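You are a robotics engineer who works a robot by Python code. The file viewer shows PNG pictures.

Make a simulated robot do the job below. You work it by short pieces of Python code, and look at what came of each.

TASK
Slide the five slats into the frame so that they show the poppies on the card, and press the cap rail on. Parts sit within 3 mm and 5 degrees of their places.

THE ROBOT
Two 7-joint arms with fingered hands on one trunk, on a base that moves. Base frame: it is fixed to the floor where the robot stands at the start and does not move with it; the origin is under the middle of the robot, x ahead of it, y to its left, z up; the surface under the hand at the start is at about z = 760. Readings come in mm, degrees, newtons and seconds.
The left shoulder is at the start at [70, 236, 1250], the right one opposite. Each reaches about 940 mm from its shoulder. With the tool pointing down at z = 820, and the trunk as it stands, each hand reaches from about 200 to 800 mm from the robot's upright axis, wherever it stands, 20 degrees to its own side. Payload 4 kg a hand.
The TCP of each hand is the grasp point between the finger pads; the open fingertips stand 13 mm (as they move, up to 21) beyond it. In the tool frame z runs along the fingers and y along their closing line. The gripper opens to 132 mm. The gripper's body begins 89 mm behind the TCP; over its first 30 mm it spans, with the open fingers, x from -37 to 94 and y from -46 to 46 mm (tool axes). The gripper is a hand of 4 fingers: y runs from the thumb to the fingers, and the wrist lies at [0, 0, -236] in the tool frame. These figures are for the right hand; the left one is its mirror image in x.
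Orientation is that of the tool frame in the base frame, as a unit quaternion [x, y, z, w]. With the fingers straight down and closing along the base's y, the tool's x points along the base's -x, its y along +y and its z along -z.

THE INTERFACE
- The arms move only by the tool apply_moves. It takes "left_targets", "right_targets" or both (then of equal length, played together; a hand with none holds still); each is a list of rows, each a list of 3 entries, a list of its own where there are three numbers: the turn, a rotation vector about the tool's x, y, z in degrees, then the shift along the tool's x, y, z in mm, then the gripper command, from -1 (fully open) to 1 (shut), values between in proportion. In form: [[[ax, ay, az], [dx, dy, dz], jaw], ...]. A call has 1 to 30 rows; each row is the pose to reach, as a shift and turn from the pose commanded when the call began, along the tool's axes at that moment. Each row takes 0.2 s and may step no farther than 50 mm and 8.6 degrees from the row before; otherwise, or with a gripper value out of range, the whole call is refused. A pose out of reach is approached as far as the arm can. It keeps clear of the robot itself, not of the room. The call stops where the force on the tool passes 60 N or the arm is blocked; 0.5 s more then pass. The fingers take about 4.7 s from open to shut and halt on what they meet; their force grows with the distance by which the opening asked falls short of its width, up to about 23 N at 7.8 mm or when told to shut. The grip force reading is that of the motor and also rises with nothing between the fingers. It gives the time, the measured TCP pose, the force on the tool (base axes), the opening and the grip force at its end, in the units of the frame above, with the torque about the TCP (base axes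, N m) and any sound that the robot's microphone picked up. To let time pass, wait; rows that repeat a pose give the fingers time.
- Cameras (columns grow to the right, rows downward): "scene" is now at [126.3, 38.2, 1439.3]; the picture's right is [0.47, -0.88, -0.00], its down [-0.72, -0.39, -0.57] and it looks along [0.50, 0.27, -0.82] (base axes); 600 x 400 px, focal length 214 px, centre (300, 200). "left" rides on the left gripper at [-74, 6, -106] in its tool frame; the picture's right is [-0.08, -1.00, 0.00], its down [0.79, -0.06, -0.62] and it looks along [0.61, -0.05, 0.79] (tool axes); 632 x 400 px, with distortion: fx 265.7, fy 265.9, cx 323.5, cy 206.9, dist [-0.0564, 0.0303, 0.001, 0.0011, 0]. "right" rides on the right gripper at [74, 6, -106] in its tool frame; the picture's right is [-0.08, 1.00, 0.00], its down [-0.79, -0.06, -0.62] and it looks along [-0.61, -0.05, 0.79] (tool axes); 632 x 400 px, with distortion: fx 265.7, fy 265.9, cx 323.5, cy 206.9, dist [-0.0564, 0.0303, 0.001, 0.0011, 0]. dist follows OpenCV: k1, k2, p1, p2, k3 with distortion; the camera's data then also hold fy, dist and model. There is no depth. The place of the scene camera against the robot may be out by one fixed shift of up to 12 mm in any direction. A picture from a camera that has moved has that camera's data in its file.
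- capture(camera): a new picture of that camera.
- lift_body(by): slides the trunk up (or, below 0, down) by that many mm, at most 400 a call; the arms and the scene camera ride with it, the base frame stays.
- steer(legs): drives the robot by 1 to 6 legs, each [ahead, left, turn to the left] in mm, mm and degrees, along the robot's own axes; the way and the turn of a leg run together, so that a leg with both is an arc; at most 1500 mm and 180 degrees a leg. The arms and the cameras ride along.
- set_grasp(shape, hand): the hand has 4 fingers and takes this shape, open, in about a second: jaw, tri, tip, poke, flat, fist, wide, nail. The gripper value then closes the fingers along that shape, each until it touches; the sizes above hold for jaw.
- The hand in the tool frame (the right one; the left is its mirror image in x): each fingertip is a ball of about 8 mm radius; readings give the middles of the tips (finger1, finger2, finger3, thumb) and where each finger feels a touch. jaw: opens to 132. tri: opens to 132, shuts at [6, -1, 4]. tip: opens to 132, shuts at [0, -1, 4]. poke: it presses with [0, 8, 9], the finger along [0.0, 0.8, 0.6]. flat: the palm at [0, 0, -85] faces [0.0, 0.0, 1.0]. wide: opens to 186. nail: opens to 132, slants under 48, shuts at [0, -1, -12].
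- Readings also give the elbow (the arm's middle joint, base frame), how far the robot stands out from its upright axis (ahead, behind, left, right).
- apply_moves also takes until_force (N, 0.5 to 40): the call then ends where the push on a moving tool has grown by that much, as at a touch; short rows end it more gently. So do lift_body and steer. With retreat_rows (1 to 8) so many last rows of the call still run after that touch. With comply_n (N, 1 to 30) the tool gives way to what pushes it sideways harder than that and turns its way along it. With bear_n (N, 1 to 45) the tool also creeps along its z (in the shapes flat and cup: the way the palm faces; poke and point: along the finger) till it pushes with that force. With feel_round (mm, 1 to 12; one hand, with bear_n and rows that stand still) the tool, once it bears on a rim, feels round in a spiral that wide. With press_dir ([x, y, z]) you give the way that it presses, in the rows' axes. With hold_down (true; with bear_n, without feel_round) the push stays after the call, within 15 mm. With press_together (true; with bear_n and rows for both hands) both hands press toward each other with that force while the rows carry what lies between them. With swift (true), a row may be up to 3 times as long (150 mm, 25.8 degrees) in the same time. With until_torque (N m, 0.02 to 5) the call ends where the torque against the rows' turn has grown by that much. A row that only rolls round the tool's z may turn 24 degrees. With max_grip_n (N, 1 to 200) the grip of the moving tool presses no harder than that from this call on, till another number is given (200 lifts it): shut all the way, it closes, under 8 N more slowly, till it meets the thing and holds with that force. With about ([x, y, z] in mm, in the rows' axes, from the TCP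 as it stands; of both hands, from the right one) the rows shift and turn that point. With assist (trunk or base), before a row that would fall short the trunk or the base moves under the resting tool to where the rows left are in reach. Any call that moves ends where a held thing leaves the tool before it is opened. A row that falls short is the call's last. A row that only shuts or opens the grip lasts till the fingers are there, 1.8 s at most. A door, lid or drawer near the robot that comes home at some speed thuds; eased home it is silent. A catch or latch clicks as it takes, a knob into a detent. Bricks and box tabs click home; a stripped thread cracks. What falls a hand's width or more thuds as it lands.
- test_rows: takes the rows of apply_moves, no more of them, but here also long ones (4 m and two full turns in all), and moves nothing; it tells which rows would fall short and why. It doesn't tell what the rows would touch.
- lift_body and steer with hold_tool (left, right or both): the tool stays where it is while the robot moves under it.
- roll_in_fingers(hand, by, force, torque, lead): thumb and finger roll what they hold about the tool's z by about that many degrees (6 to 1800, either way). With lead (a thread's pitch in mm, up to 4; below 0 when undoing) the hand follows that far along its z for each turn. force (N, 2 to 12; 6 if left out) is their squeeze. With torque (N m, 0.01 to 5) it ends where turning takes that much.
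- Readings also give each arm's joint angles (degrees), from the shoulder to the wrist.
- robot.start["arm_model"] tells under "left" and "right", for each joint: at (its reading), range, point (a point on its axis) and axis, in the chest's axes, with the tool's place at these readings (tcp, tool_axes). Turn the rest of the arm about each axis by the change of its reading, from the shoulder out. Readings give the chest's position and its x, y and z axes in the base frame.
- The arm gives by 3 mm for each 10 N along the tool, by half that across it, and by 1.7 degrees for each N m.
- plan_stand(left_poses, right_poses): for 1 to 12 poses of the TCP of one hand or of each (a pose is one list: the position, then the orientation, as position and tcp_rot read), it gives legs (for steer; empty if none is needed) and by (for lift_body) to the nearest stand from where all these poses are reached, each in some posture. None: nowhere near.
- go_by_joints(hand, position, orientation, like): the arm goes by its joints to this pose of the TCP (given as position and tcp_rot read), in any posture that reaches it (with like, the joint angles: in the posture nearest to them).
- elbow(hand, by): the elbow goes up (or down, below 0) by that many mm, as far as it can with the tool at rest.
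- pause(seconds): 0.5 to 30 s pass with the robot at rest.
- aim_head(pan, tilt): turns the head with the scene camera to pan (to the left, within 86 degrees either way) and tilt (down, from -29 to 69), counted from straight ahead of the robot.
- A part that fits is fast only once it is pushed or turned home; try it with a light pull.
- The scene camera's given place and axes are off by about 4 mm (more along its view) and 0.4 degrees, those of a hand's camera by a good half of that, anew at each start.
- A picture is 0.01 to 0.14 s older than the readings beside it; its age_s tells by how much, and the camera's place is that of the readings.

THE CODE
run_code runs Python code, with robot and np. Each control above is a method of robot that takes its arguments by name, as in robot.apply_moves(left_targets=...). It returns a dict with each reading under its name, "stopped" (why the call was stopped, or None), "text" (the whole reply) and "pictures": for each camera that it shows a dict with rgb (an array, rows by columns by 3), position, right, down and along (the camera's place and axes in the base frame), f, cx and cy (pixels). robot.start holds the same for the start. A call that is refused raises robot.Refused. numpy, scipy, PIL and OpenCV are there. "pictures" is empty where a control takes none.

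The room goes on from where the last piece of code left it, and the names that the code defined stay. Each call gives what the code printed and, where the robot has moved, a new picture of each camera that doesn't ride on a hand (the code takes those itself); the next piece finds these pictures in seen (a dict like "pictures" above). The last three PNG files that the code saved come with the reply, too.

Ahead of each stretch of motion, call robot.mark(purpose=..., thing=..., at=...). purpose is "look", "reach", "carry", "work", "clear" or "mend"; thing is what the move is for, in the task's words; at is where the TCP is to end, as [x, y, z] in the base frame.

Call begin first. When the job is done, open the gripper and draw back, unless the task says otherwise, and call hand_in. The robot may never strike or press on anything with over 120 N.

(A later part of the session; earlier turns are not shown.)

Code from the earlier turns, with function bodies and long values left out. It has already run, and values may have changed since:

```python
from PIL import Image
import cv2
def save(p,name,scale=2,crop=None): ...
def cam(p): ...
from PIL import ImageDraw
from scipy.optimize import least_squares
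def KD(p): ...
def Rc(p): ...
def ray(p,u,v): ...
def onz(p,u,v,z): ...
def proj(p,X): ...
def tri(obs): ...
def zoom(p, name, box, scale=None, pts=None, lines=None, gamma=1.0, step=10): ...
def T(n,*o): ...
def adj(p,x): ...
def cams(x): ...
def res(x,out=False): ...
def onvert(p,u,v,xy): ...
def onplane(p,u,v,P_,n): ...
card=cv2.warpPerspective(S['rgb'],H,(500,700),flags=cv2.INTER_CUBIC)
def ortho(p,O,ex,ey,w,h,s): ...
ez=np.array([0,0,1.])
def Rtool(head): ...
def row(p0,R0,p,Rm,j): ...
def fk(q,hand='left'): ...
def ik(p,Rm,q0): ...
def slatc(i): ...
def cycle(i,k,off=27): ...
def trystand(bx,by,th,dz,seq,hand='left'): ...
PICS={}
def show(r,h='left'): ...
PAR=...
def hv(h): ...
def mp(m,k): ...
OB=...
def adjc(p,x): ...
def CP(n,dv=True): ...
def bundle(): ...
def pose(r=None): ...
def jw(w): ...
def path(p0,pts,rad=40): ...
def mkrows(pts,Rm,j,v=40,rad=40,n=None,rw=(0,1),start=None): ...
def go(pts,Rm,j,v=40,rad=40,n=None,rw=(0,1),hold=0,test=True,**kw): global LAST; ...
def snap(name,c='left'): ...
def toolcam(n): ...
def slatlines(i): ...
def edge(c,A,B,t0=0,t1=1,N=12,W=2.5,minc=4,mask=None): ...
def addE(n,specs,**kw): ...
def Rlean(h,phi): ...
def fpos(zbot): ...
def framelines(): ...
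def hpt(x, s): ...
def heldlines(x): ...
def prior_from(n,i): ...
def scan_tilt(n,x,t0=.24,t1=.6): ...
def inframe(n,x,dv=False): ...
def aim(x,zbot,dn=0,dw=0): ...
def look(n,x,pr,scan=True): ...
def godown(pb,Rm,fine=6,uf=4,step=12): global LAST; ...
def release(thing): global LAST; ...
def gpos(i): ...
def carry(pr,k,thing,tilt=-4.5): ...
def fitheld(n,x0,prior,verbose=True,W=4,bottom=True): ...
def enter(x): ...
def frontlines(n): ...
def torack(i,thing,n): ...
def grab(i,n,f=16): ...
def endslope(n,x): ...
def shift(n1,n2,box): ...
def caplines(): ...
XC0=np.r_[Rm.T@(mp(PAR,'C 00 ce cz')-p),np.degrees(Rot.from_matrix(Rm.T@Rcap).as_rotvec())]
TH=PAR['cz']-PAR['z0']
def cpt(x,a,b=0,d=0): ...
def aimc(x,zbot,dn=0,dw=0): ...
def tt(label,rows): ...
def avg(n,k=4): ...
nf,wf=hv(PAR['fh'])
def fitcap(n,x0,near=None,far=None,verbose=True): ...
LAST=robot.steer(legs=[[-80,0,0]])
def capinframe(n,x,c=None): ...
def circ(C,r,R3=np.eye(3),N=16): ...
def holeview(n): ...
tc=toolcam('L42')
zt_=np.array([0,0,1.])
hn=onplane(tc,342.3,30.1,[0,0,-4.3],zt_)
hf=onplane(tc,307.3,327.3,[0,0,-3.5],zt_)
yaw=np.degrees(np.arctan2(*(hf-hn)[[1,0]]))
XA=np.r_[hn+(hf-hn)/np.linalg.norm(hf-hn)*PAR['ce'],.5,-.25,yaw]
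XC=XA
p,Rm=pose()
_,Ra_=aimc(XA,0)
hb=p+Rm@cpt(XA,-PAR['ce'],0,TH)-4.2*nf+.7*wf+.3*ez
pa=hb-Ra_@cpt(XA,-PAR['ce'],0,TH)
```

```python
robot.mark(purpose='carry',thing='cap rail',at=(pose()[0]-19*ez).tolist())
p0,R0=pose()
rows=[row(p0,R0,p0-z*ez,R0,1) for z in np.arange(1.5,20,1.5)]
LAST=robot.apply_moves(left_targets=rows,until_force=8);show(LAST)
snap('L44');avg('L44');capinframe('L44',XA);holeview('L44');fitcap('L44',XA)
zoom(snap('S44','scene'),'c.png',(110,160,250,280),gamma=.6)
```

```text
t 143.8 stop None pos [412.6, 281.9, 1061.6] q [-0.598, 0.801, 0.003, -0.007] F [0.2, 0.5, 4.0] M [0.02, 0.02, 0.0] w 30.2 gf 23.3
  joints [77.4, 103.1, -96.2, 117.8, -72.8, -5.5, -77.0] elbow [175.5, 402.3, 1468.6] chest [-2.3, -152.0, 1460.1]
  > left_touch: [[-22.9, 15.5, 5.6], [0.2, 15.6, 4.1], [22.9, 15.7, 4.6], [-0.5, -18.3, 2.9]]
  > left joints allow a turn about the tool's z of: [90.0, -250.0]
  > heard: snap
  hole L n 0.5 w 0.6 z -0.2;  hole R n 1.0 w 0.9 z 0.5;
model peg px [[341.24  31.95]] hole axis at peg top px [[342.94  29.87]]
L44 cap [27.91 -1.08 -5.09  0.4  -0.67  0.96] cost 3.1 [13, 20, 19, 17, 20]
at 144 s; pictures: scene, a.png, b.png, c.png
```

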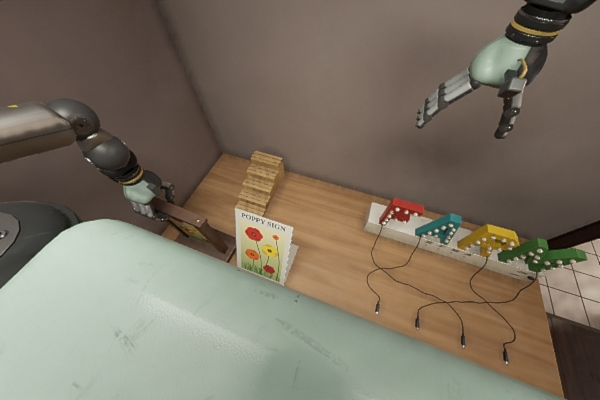

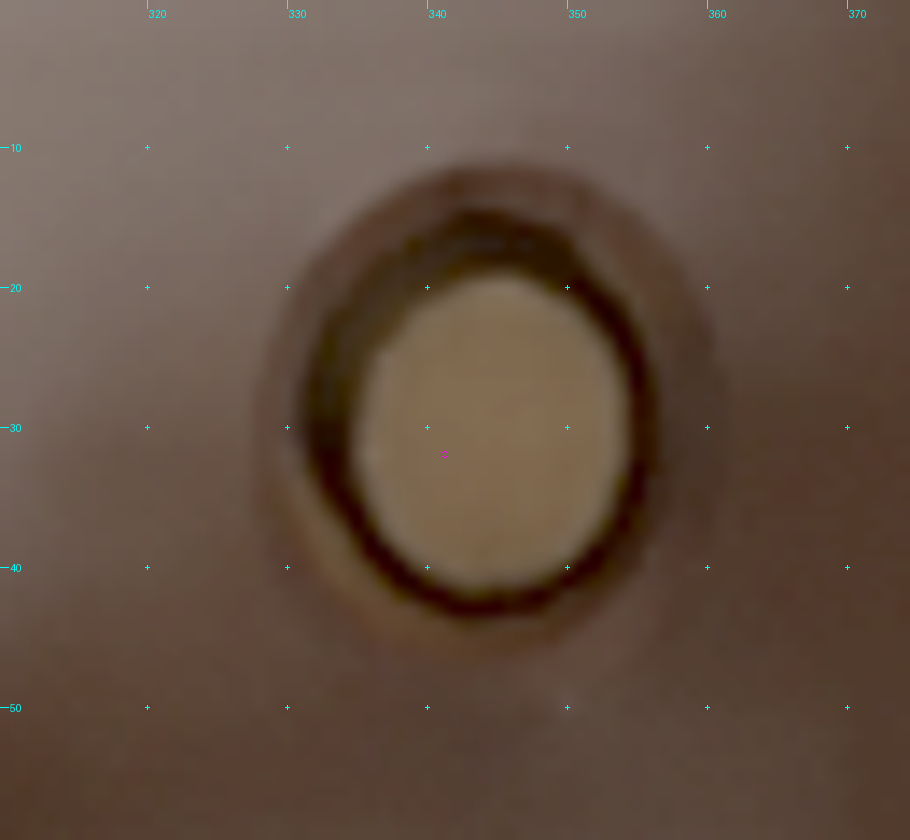

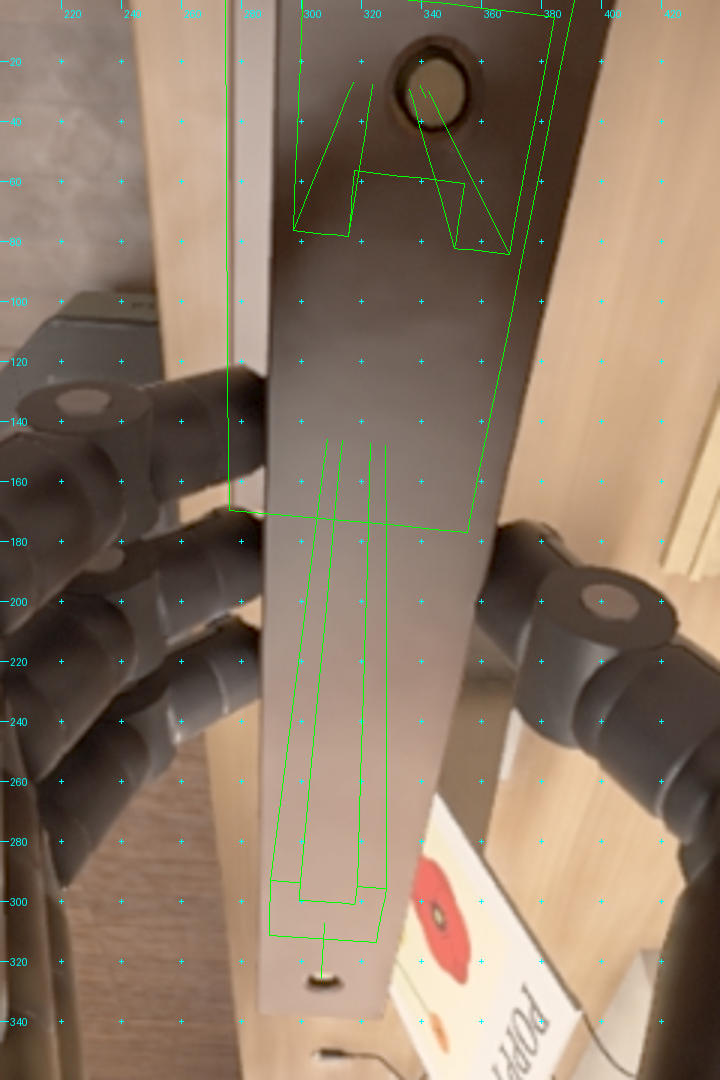

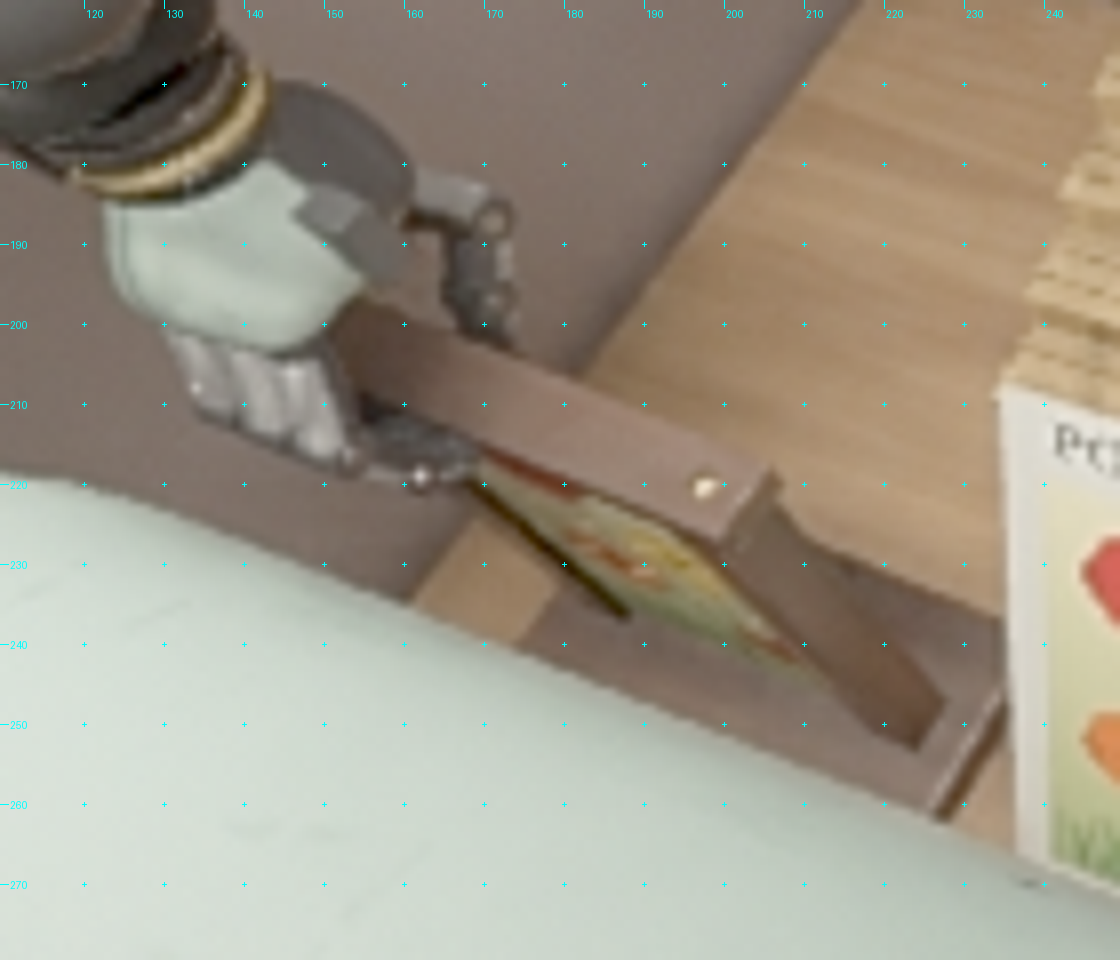

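```python
p0,R0=pose()
robot.mark(purpose='work',thing='cap rail',at=(p0-2*ez).tolist())
rows=[row(p0,R0,p0-z*ez,R0,1) for z in (1,2,3,4,5,6)]
LAST=robot.apply_moves(left_targets=rows,until_force=14);show(LAST)
snap('L45');avg('L45');capinframe('L45',XA);holeview('L45');x=fitcap('L45',XA);capinframe('L45',x)
zoom(CP('L45'),'c.png',(275,305,345,350),scale=14,gamma=.9)
```

```text
t 145.1 stop None pos [411.9, 282.6, 1062.4] q [-0.598, 0.802, 0.003, -0.006] F [-0.5, -0.1, 16.7] M [0.01, -0.02, -0.02] w 30.4 gf 23.3
  joints [77.1, 103.0, -96.3, 117.6, -72.2, -5.6, -77.2] elbow [172.2, 399.4, 1465.8] chest [-3.9, -152.8, 1459.0]
  > left_touch: [[-22.8, 14.5, 5.5], [0.5, 15.9, 4.2], [23.7, 16.0, 5.2], [-0.3, -18.0, 3.4]]
  > left joints allow a turn about the tool's z of: [90.0, -250.0]
  hole L n -0.3 w 1.1 z 0.8;  hole R n -0.1 w 1.4 z 1.1;
model peg px [[344.9   31.22]] hole axis at peg top px [[344.39  27.14]]
L45 cap [28.1  -0.79 -5.98  0.33 -0.45  0.87] cost 3.8 [9, 17, 19, 17, 20]
  hole L n -0.7 w 2.3 z 3.2;  hole R n -0.1 w 2.6 z 2.8;
at 145 s; pictures: scene, a.png, b.png, c.png
```

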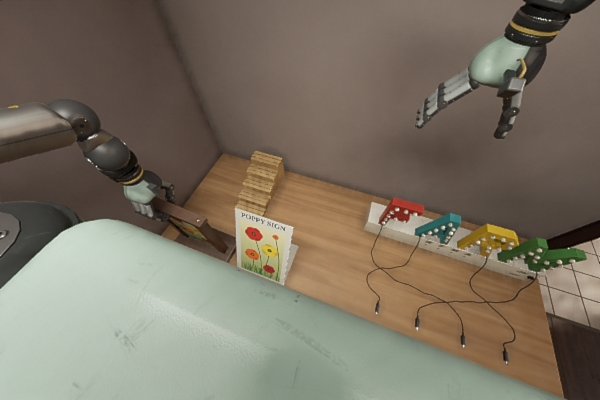

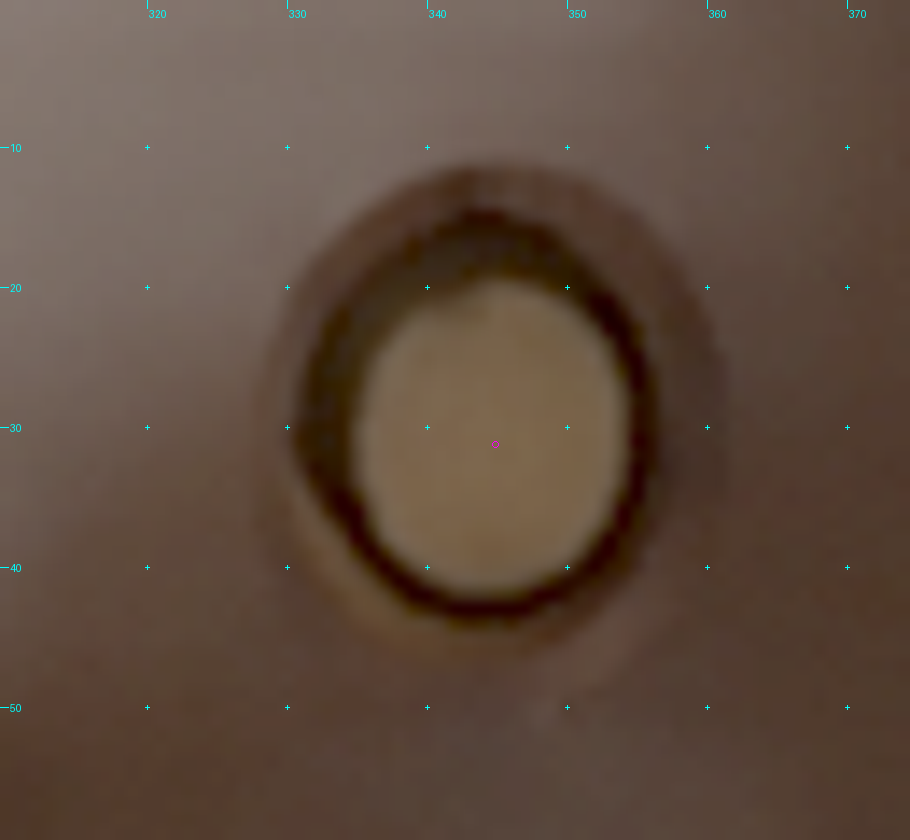

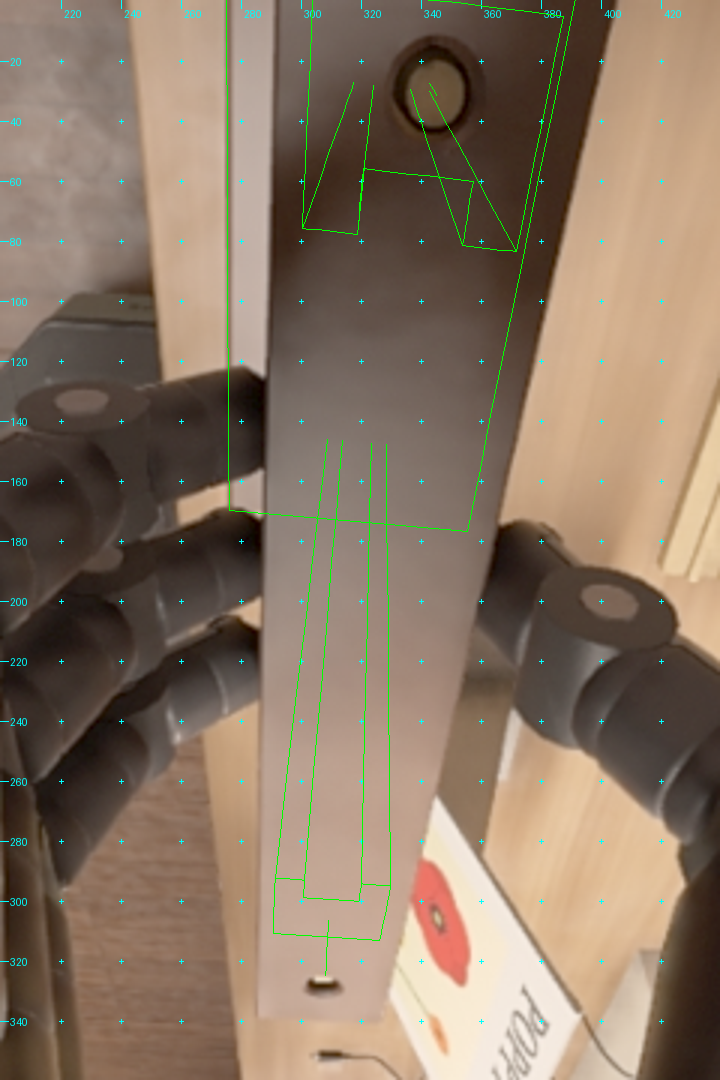

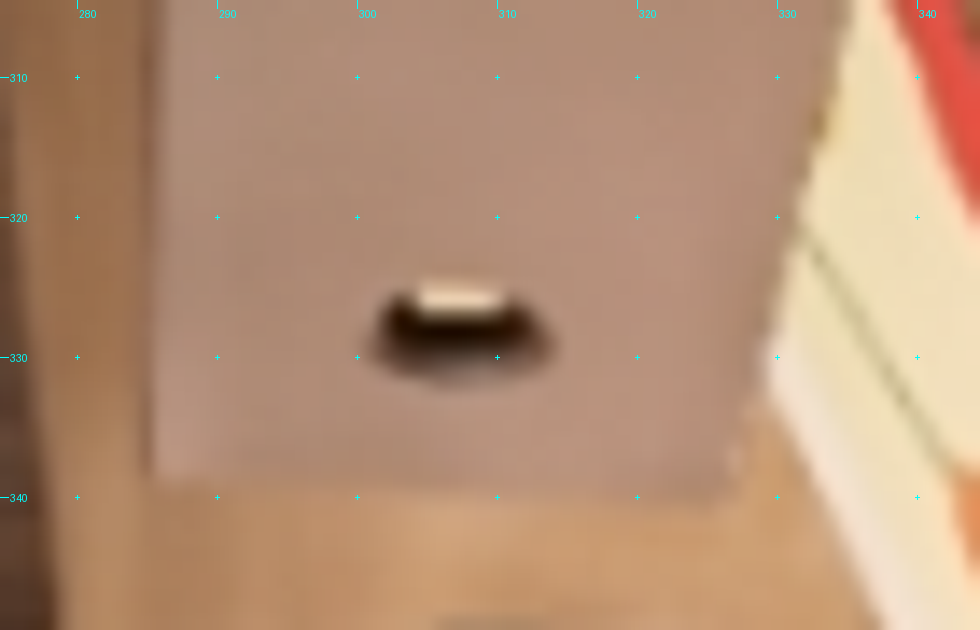

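```python
p0,R0=pose()
robot.mark(purpose='work',thing='cap rail',at=(p0+1*ez).tolist())
rows=[row(p0,R0,p0+z*ez,R0,1) for z in (2,4,6,7,8,8.7,8.7,8.7)]
LAST=robot.apply_moves(left_targets=rows,until_force=23);show(LAST)
snap('L46');avg('L46');capinframe('L46',XA);holeview('L46')
zoom(CP('L46'),'c.png',(275,305,345,350),scale=14,gamma=.9)
```

```text
t 146.9 stop None pos [410.9, 282.1, 1062.6] q [-0.598, 0.801, 0.002, -0.006] F [-0.3, 0.5, -2.2] M [-0.02, -0.03, 0.03] w 30.3 gf 23.3
  joints [77.1, 103.2, -95.9, 118.0, -72.8, -5.5, -76.9] elbow [170.9, 399.9, 1467.2] chest [-2.0, -150.7, 1459.5]
  > left_mean force: [-1.15, -0.26, -2.28]
  > left_touch: [[-22.8, 15.3, 5.4], [-0.4, 15.7, 4.0], [22.7, 17.0, 5.8], [-0.1, -18.1, 3.2]]
  > left joints allow a turn about the tool's z of: [90.0, -250.0]
  hole L n -1.2 w 0.3 z 0.9;  hole R n -0.7 w 0.6 z 1.5;
model peg px [[341.02  34.33]] hole axis at peg top px [[337.54  32.84]]
at 147 s; pictures: scene, a.png, b.png, c.png
```

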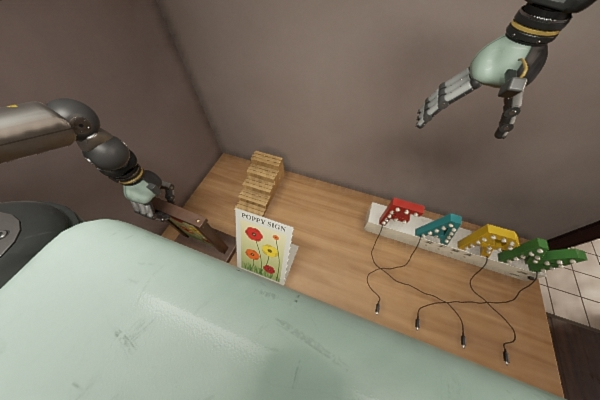

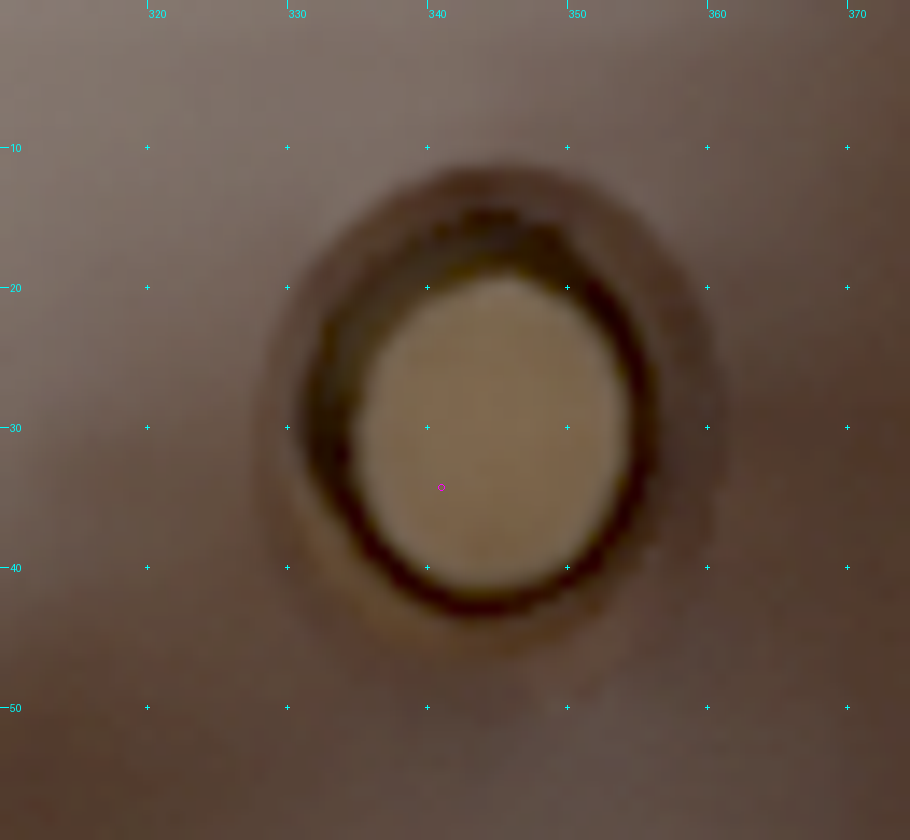

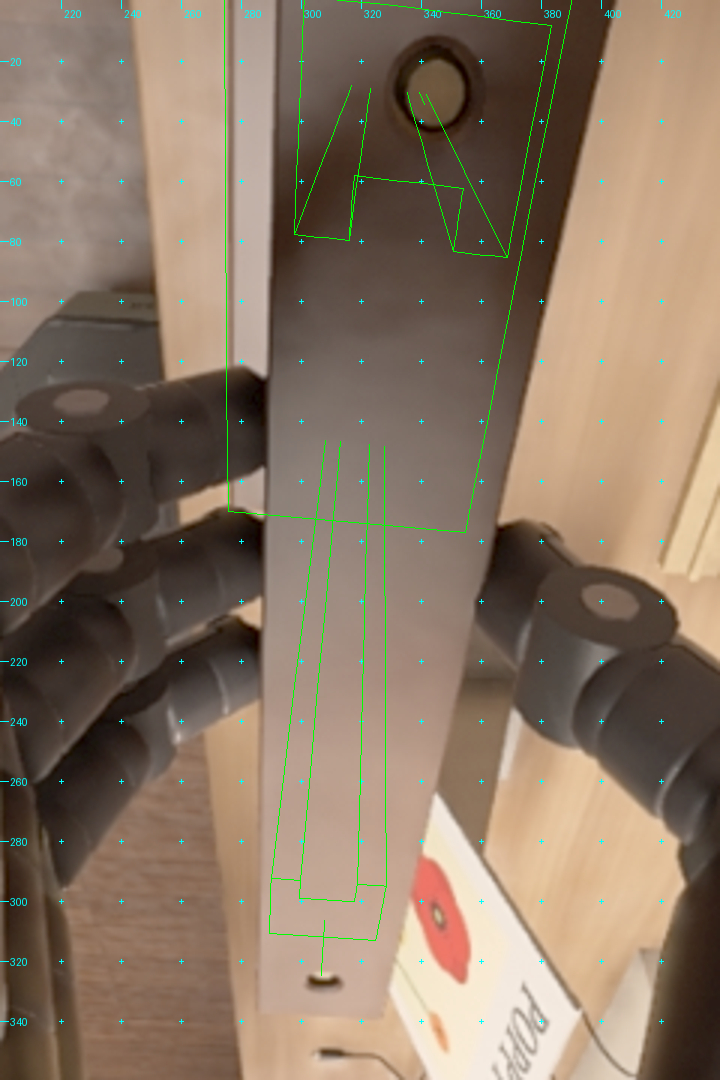

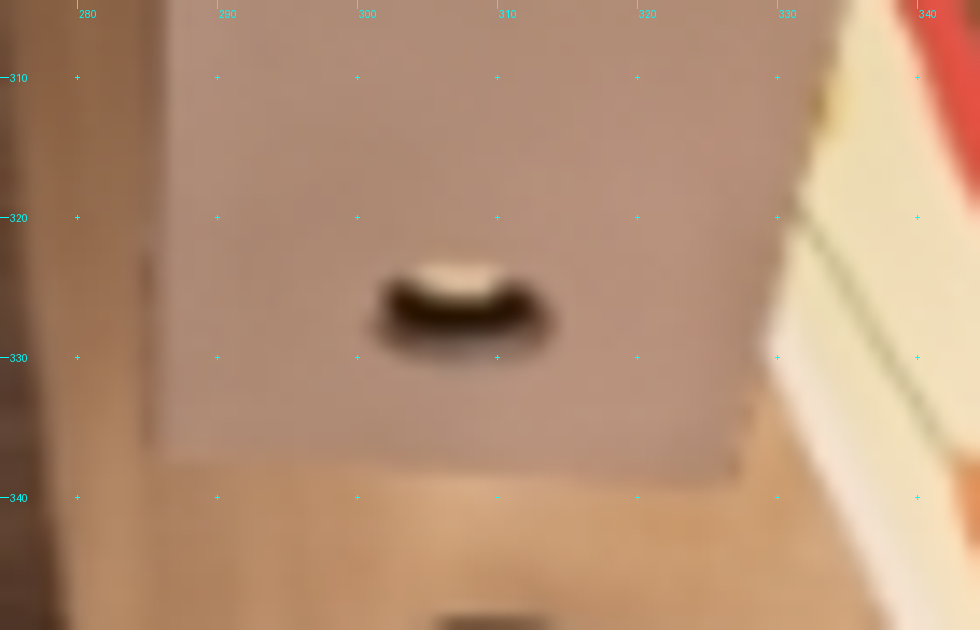

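```python
p,Rm=pose();end=p+48*ez-125*nf+15*wf
robot.mark(purpose='clear',thing='cap rail',at=end.tolist())
LAST=robot.apply_moves(left_targets=[[[0,0,0],[0,0,0],jw(50)]]);show(LAST)
r=go([p+48*ez,end],Rtool(180+PAR['fh']+50),lambda a:jw(50) if a<.1 else -1,v=24,rad=22,rw=(.2,1),n=12)
snap('L47');avg('L47');zoom(CP('L47'),'a.png',(0,0,632,400),scale=2,gamma=.7,step=50)
```

```text
t 148.3 stop None pos [412.0, 282.5, 1063.6] q [-0.599, 0.801, 0.004, -0.007] F [-0.5, -0.5, -0.3] M [-0.01, -0.02, 0.04] w 49.5 gf 0.1
  joints [77.1, 103.1, -95.8, 118.0, -72.9, -5.5, -76.8] elbow [170.9, 399.9, 1467.2] chest [-2.0, -150.9, 1459.5]
  > left_mean force: [-0.4, 0.08, -0.75]
  > left joints allow a turn about the tool's z of: [90.0, -250.0]
12 rows; aim [ 296.3   334.23 1110.6 ]
t 151.0 stop None pos [296.2, 334.6, 1111.0] q [0.875, -0.484, 0.002, -0.001] F [0.1, -0.3, 0.4] M [0.03, -0.02, 0.01] w 132.0 gf 0.0
  joints [65.0, 128.4, -88.5, 130.5, -65.8, -0.2, -39.7] elbow [40.6, 383.2, 1539.2] chest [-3.7, -150.4, 1458.5]
  > left joints allow a turn about the tool's z of: [130.0, -210.0]
at 151 s; pictures: scene, a.png
```

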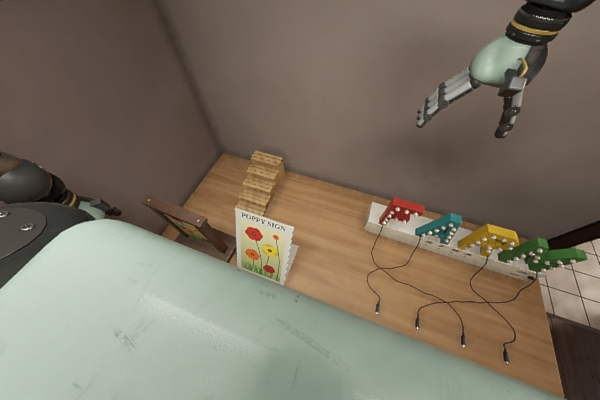

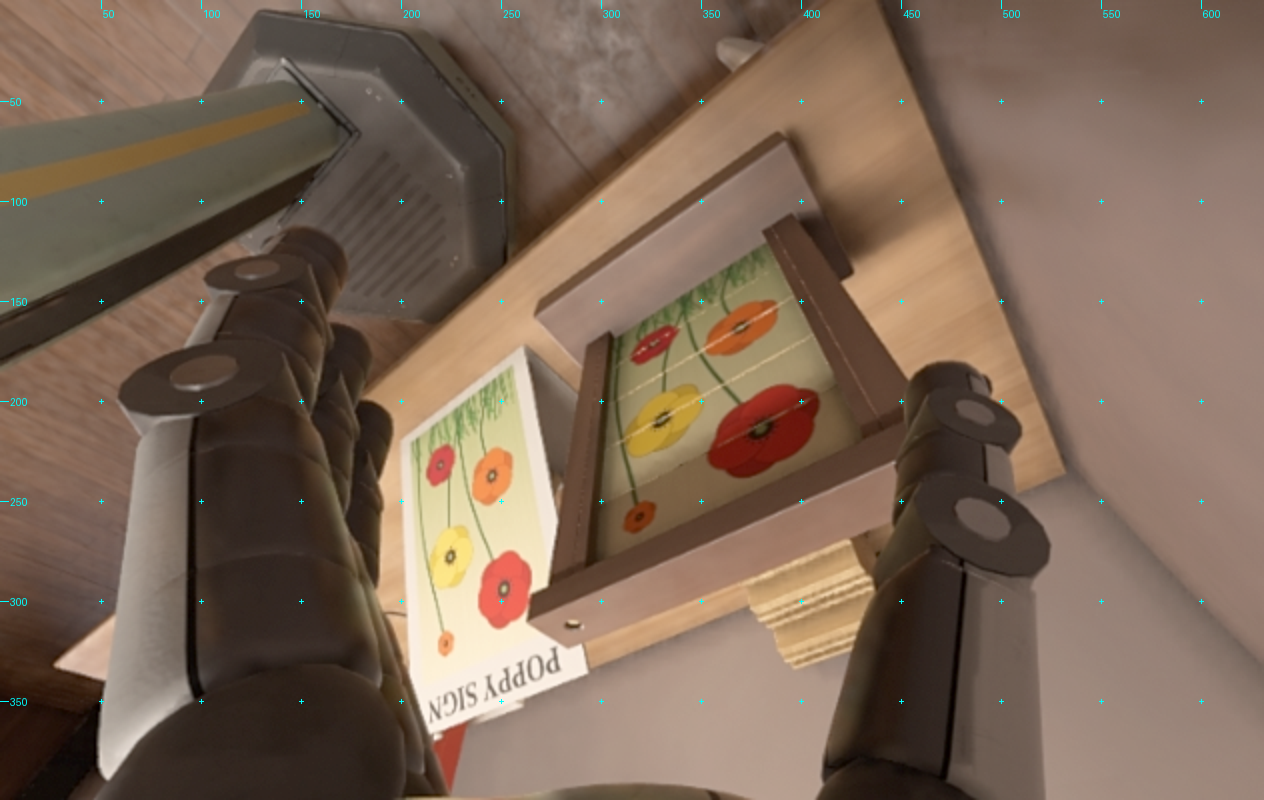

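```python
c=CP('L47');Fo=np.array([PAR['fx'],PAR['fy'],PAR['zt']])
o=ortho(c,Fo-5.7*nf+120*wf+25*ez,-wf,-ez,240,290,3)
im=Image.fromarray((255*(o/255.)**.7).astype(np.uint8));d=ImageDraw.Draw(im)
for k in range(6):
    y=(PAR['zt']+25-(PAR['zb']+50*k))*3;d.line([(90,y),(135,y)],fill=(0,255,255));d.line([(590,y),(630,y)],fill=(0,255,255))
out=Image.new('RGB',(1230,870));out.paste(im,(0,0));out.paste(Image.fromarray(card).resize((495,750)),(730,78));out.save('a.png')
k=lambda n,w,z:Fo+n*nf+w*wf+z*ez
cw,cl=PAR['cw'],PAR['cl']
zoom(c,'b.png',(250,185,470,335),scale=6,gamma=.55,step=20,lines=[(k(-cw,cl,0),k(-cw,-cl,0)),(k(-cw,cl,TH),k(-cw,-cl,TH)),(k(cw,cl,TH),k(cw,-cl,TH)),(k(-cw,-cl,0),k(-cw,-cl,TH)),(k(-cw,-cl,TH),k(cw,-cl,TH))]+[(mp(PAR,'F F%s c a zb'%s),mp(PAR,'F F%s c a zt'%s)) for s in 'LR'])
```

```text
at 151 s; pictures: a.png, b.png
```

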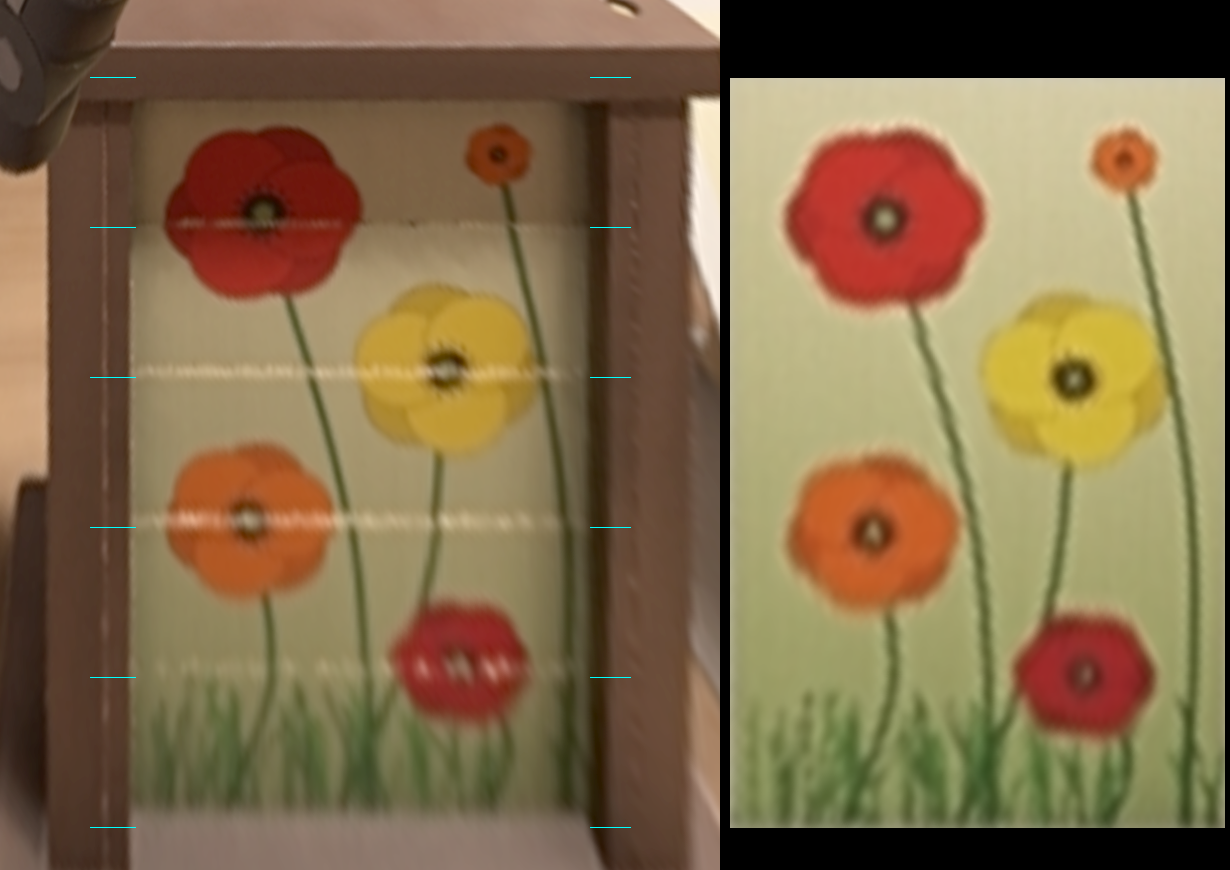

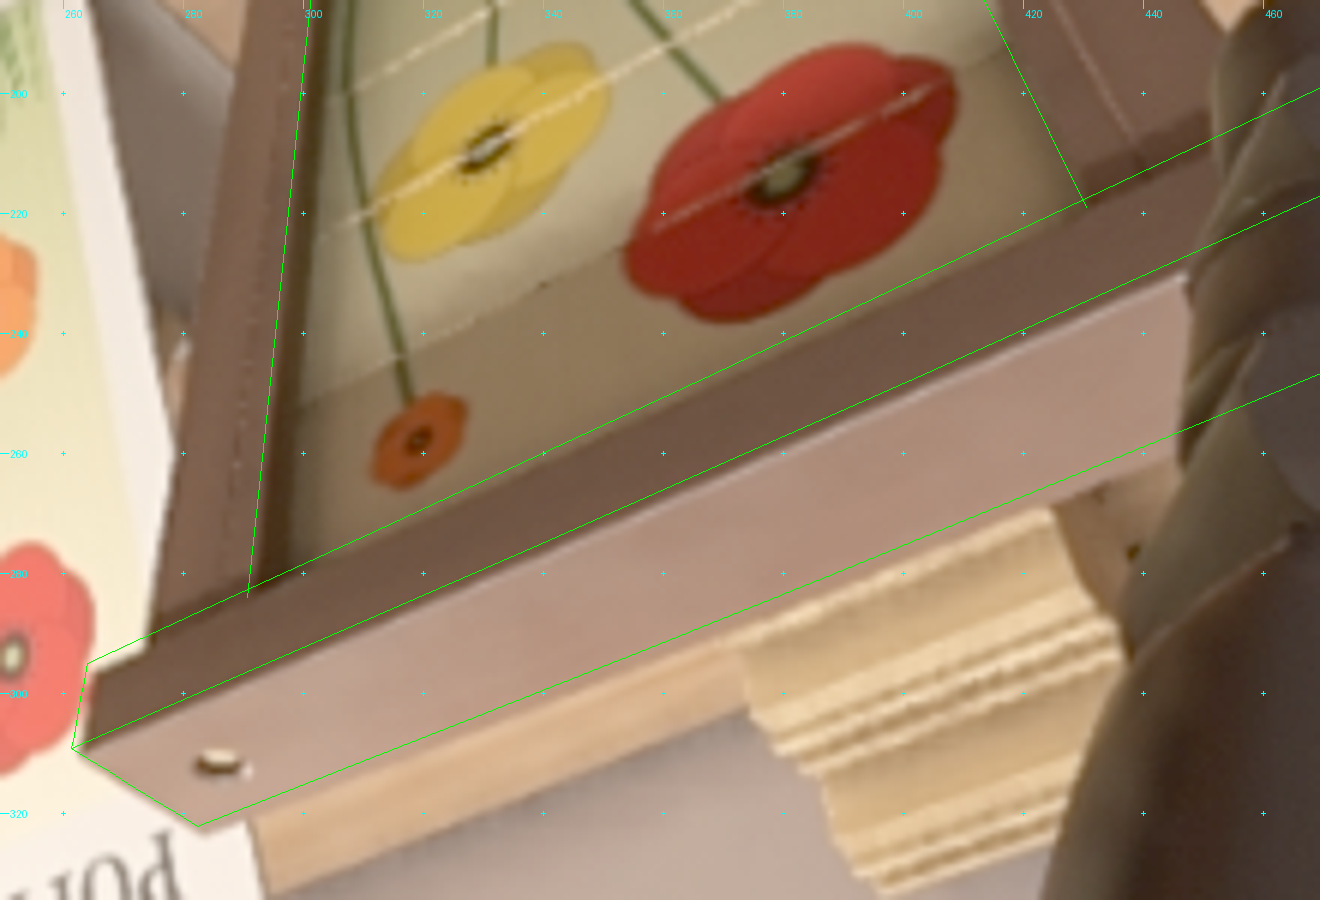

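Request:
hand_in()

```text
Handed in.
```

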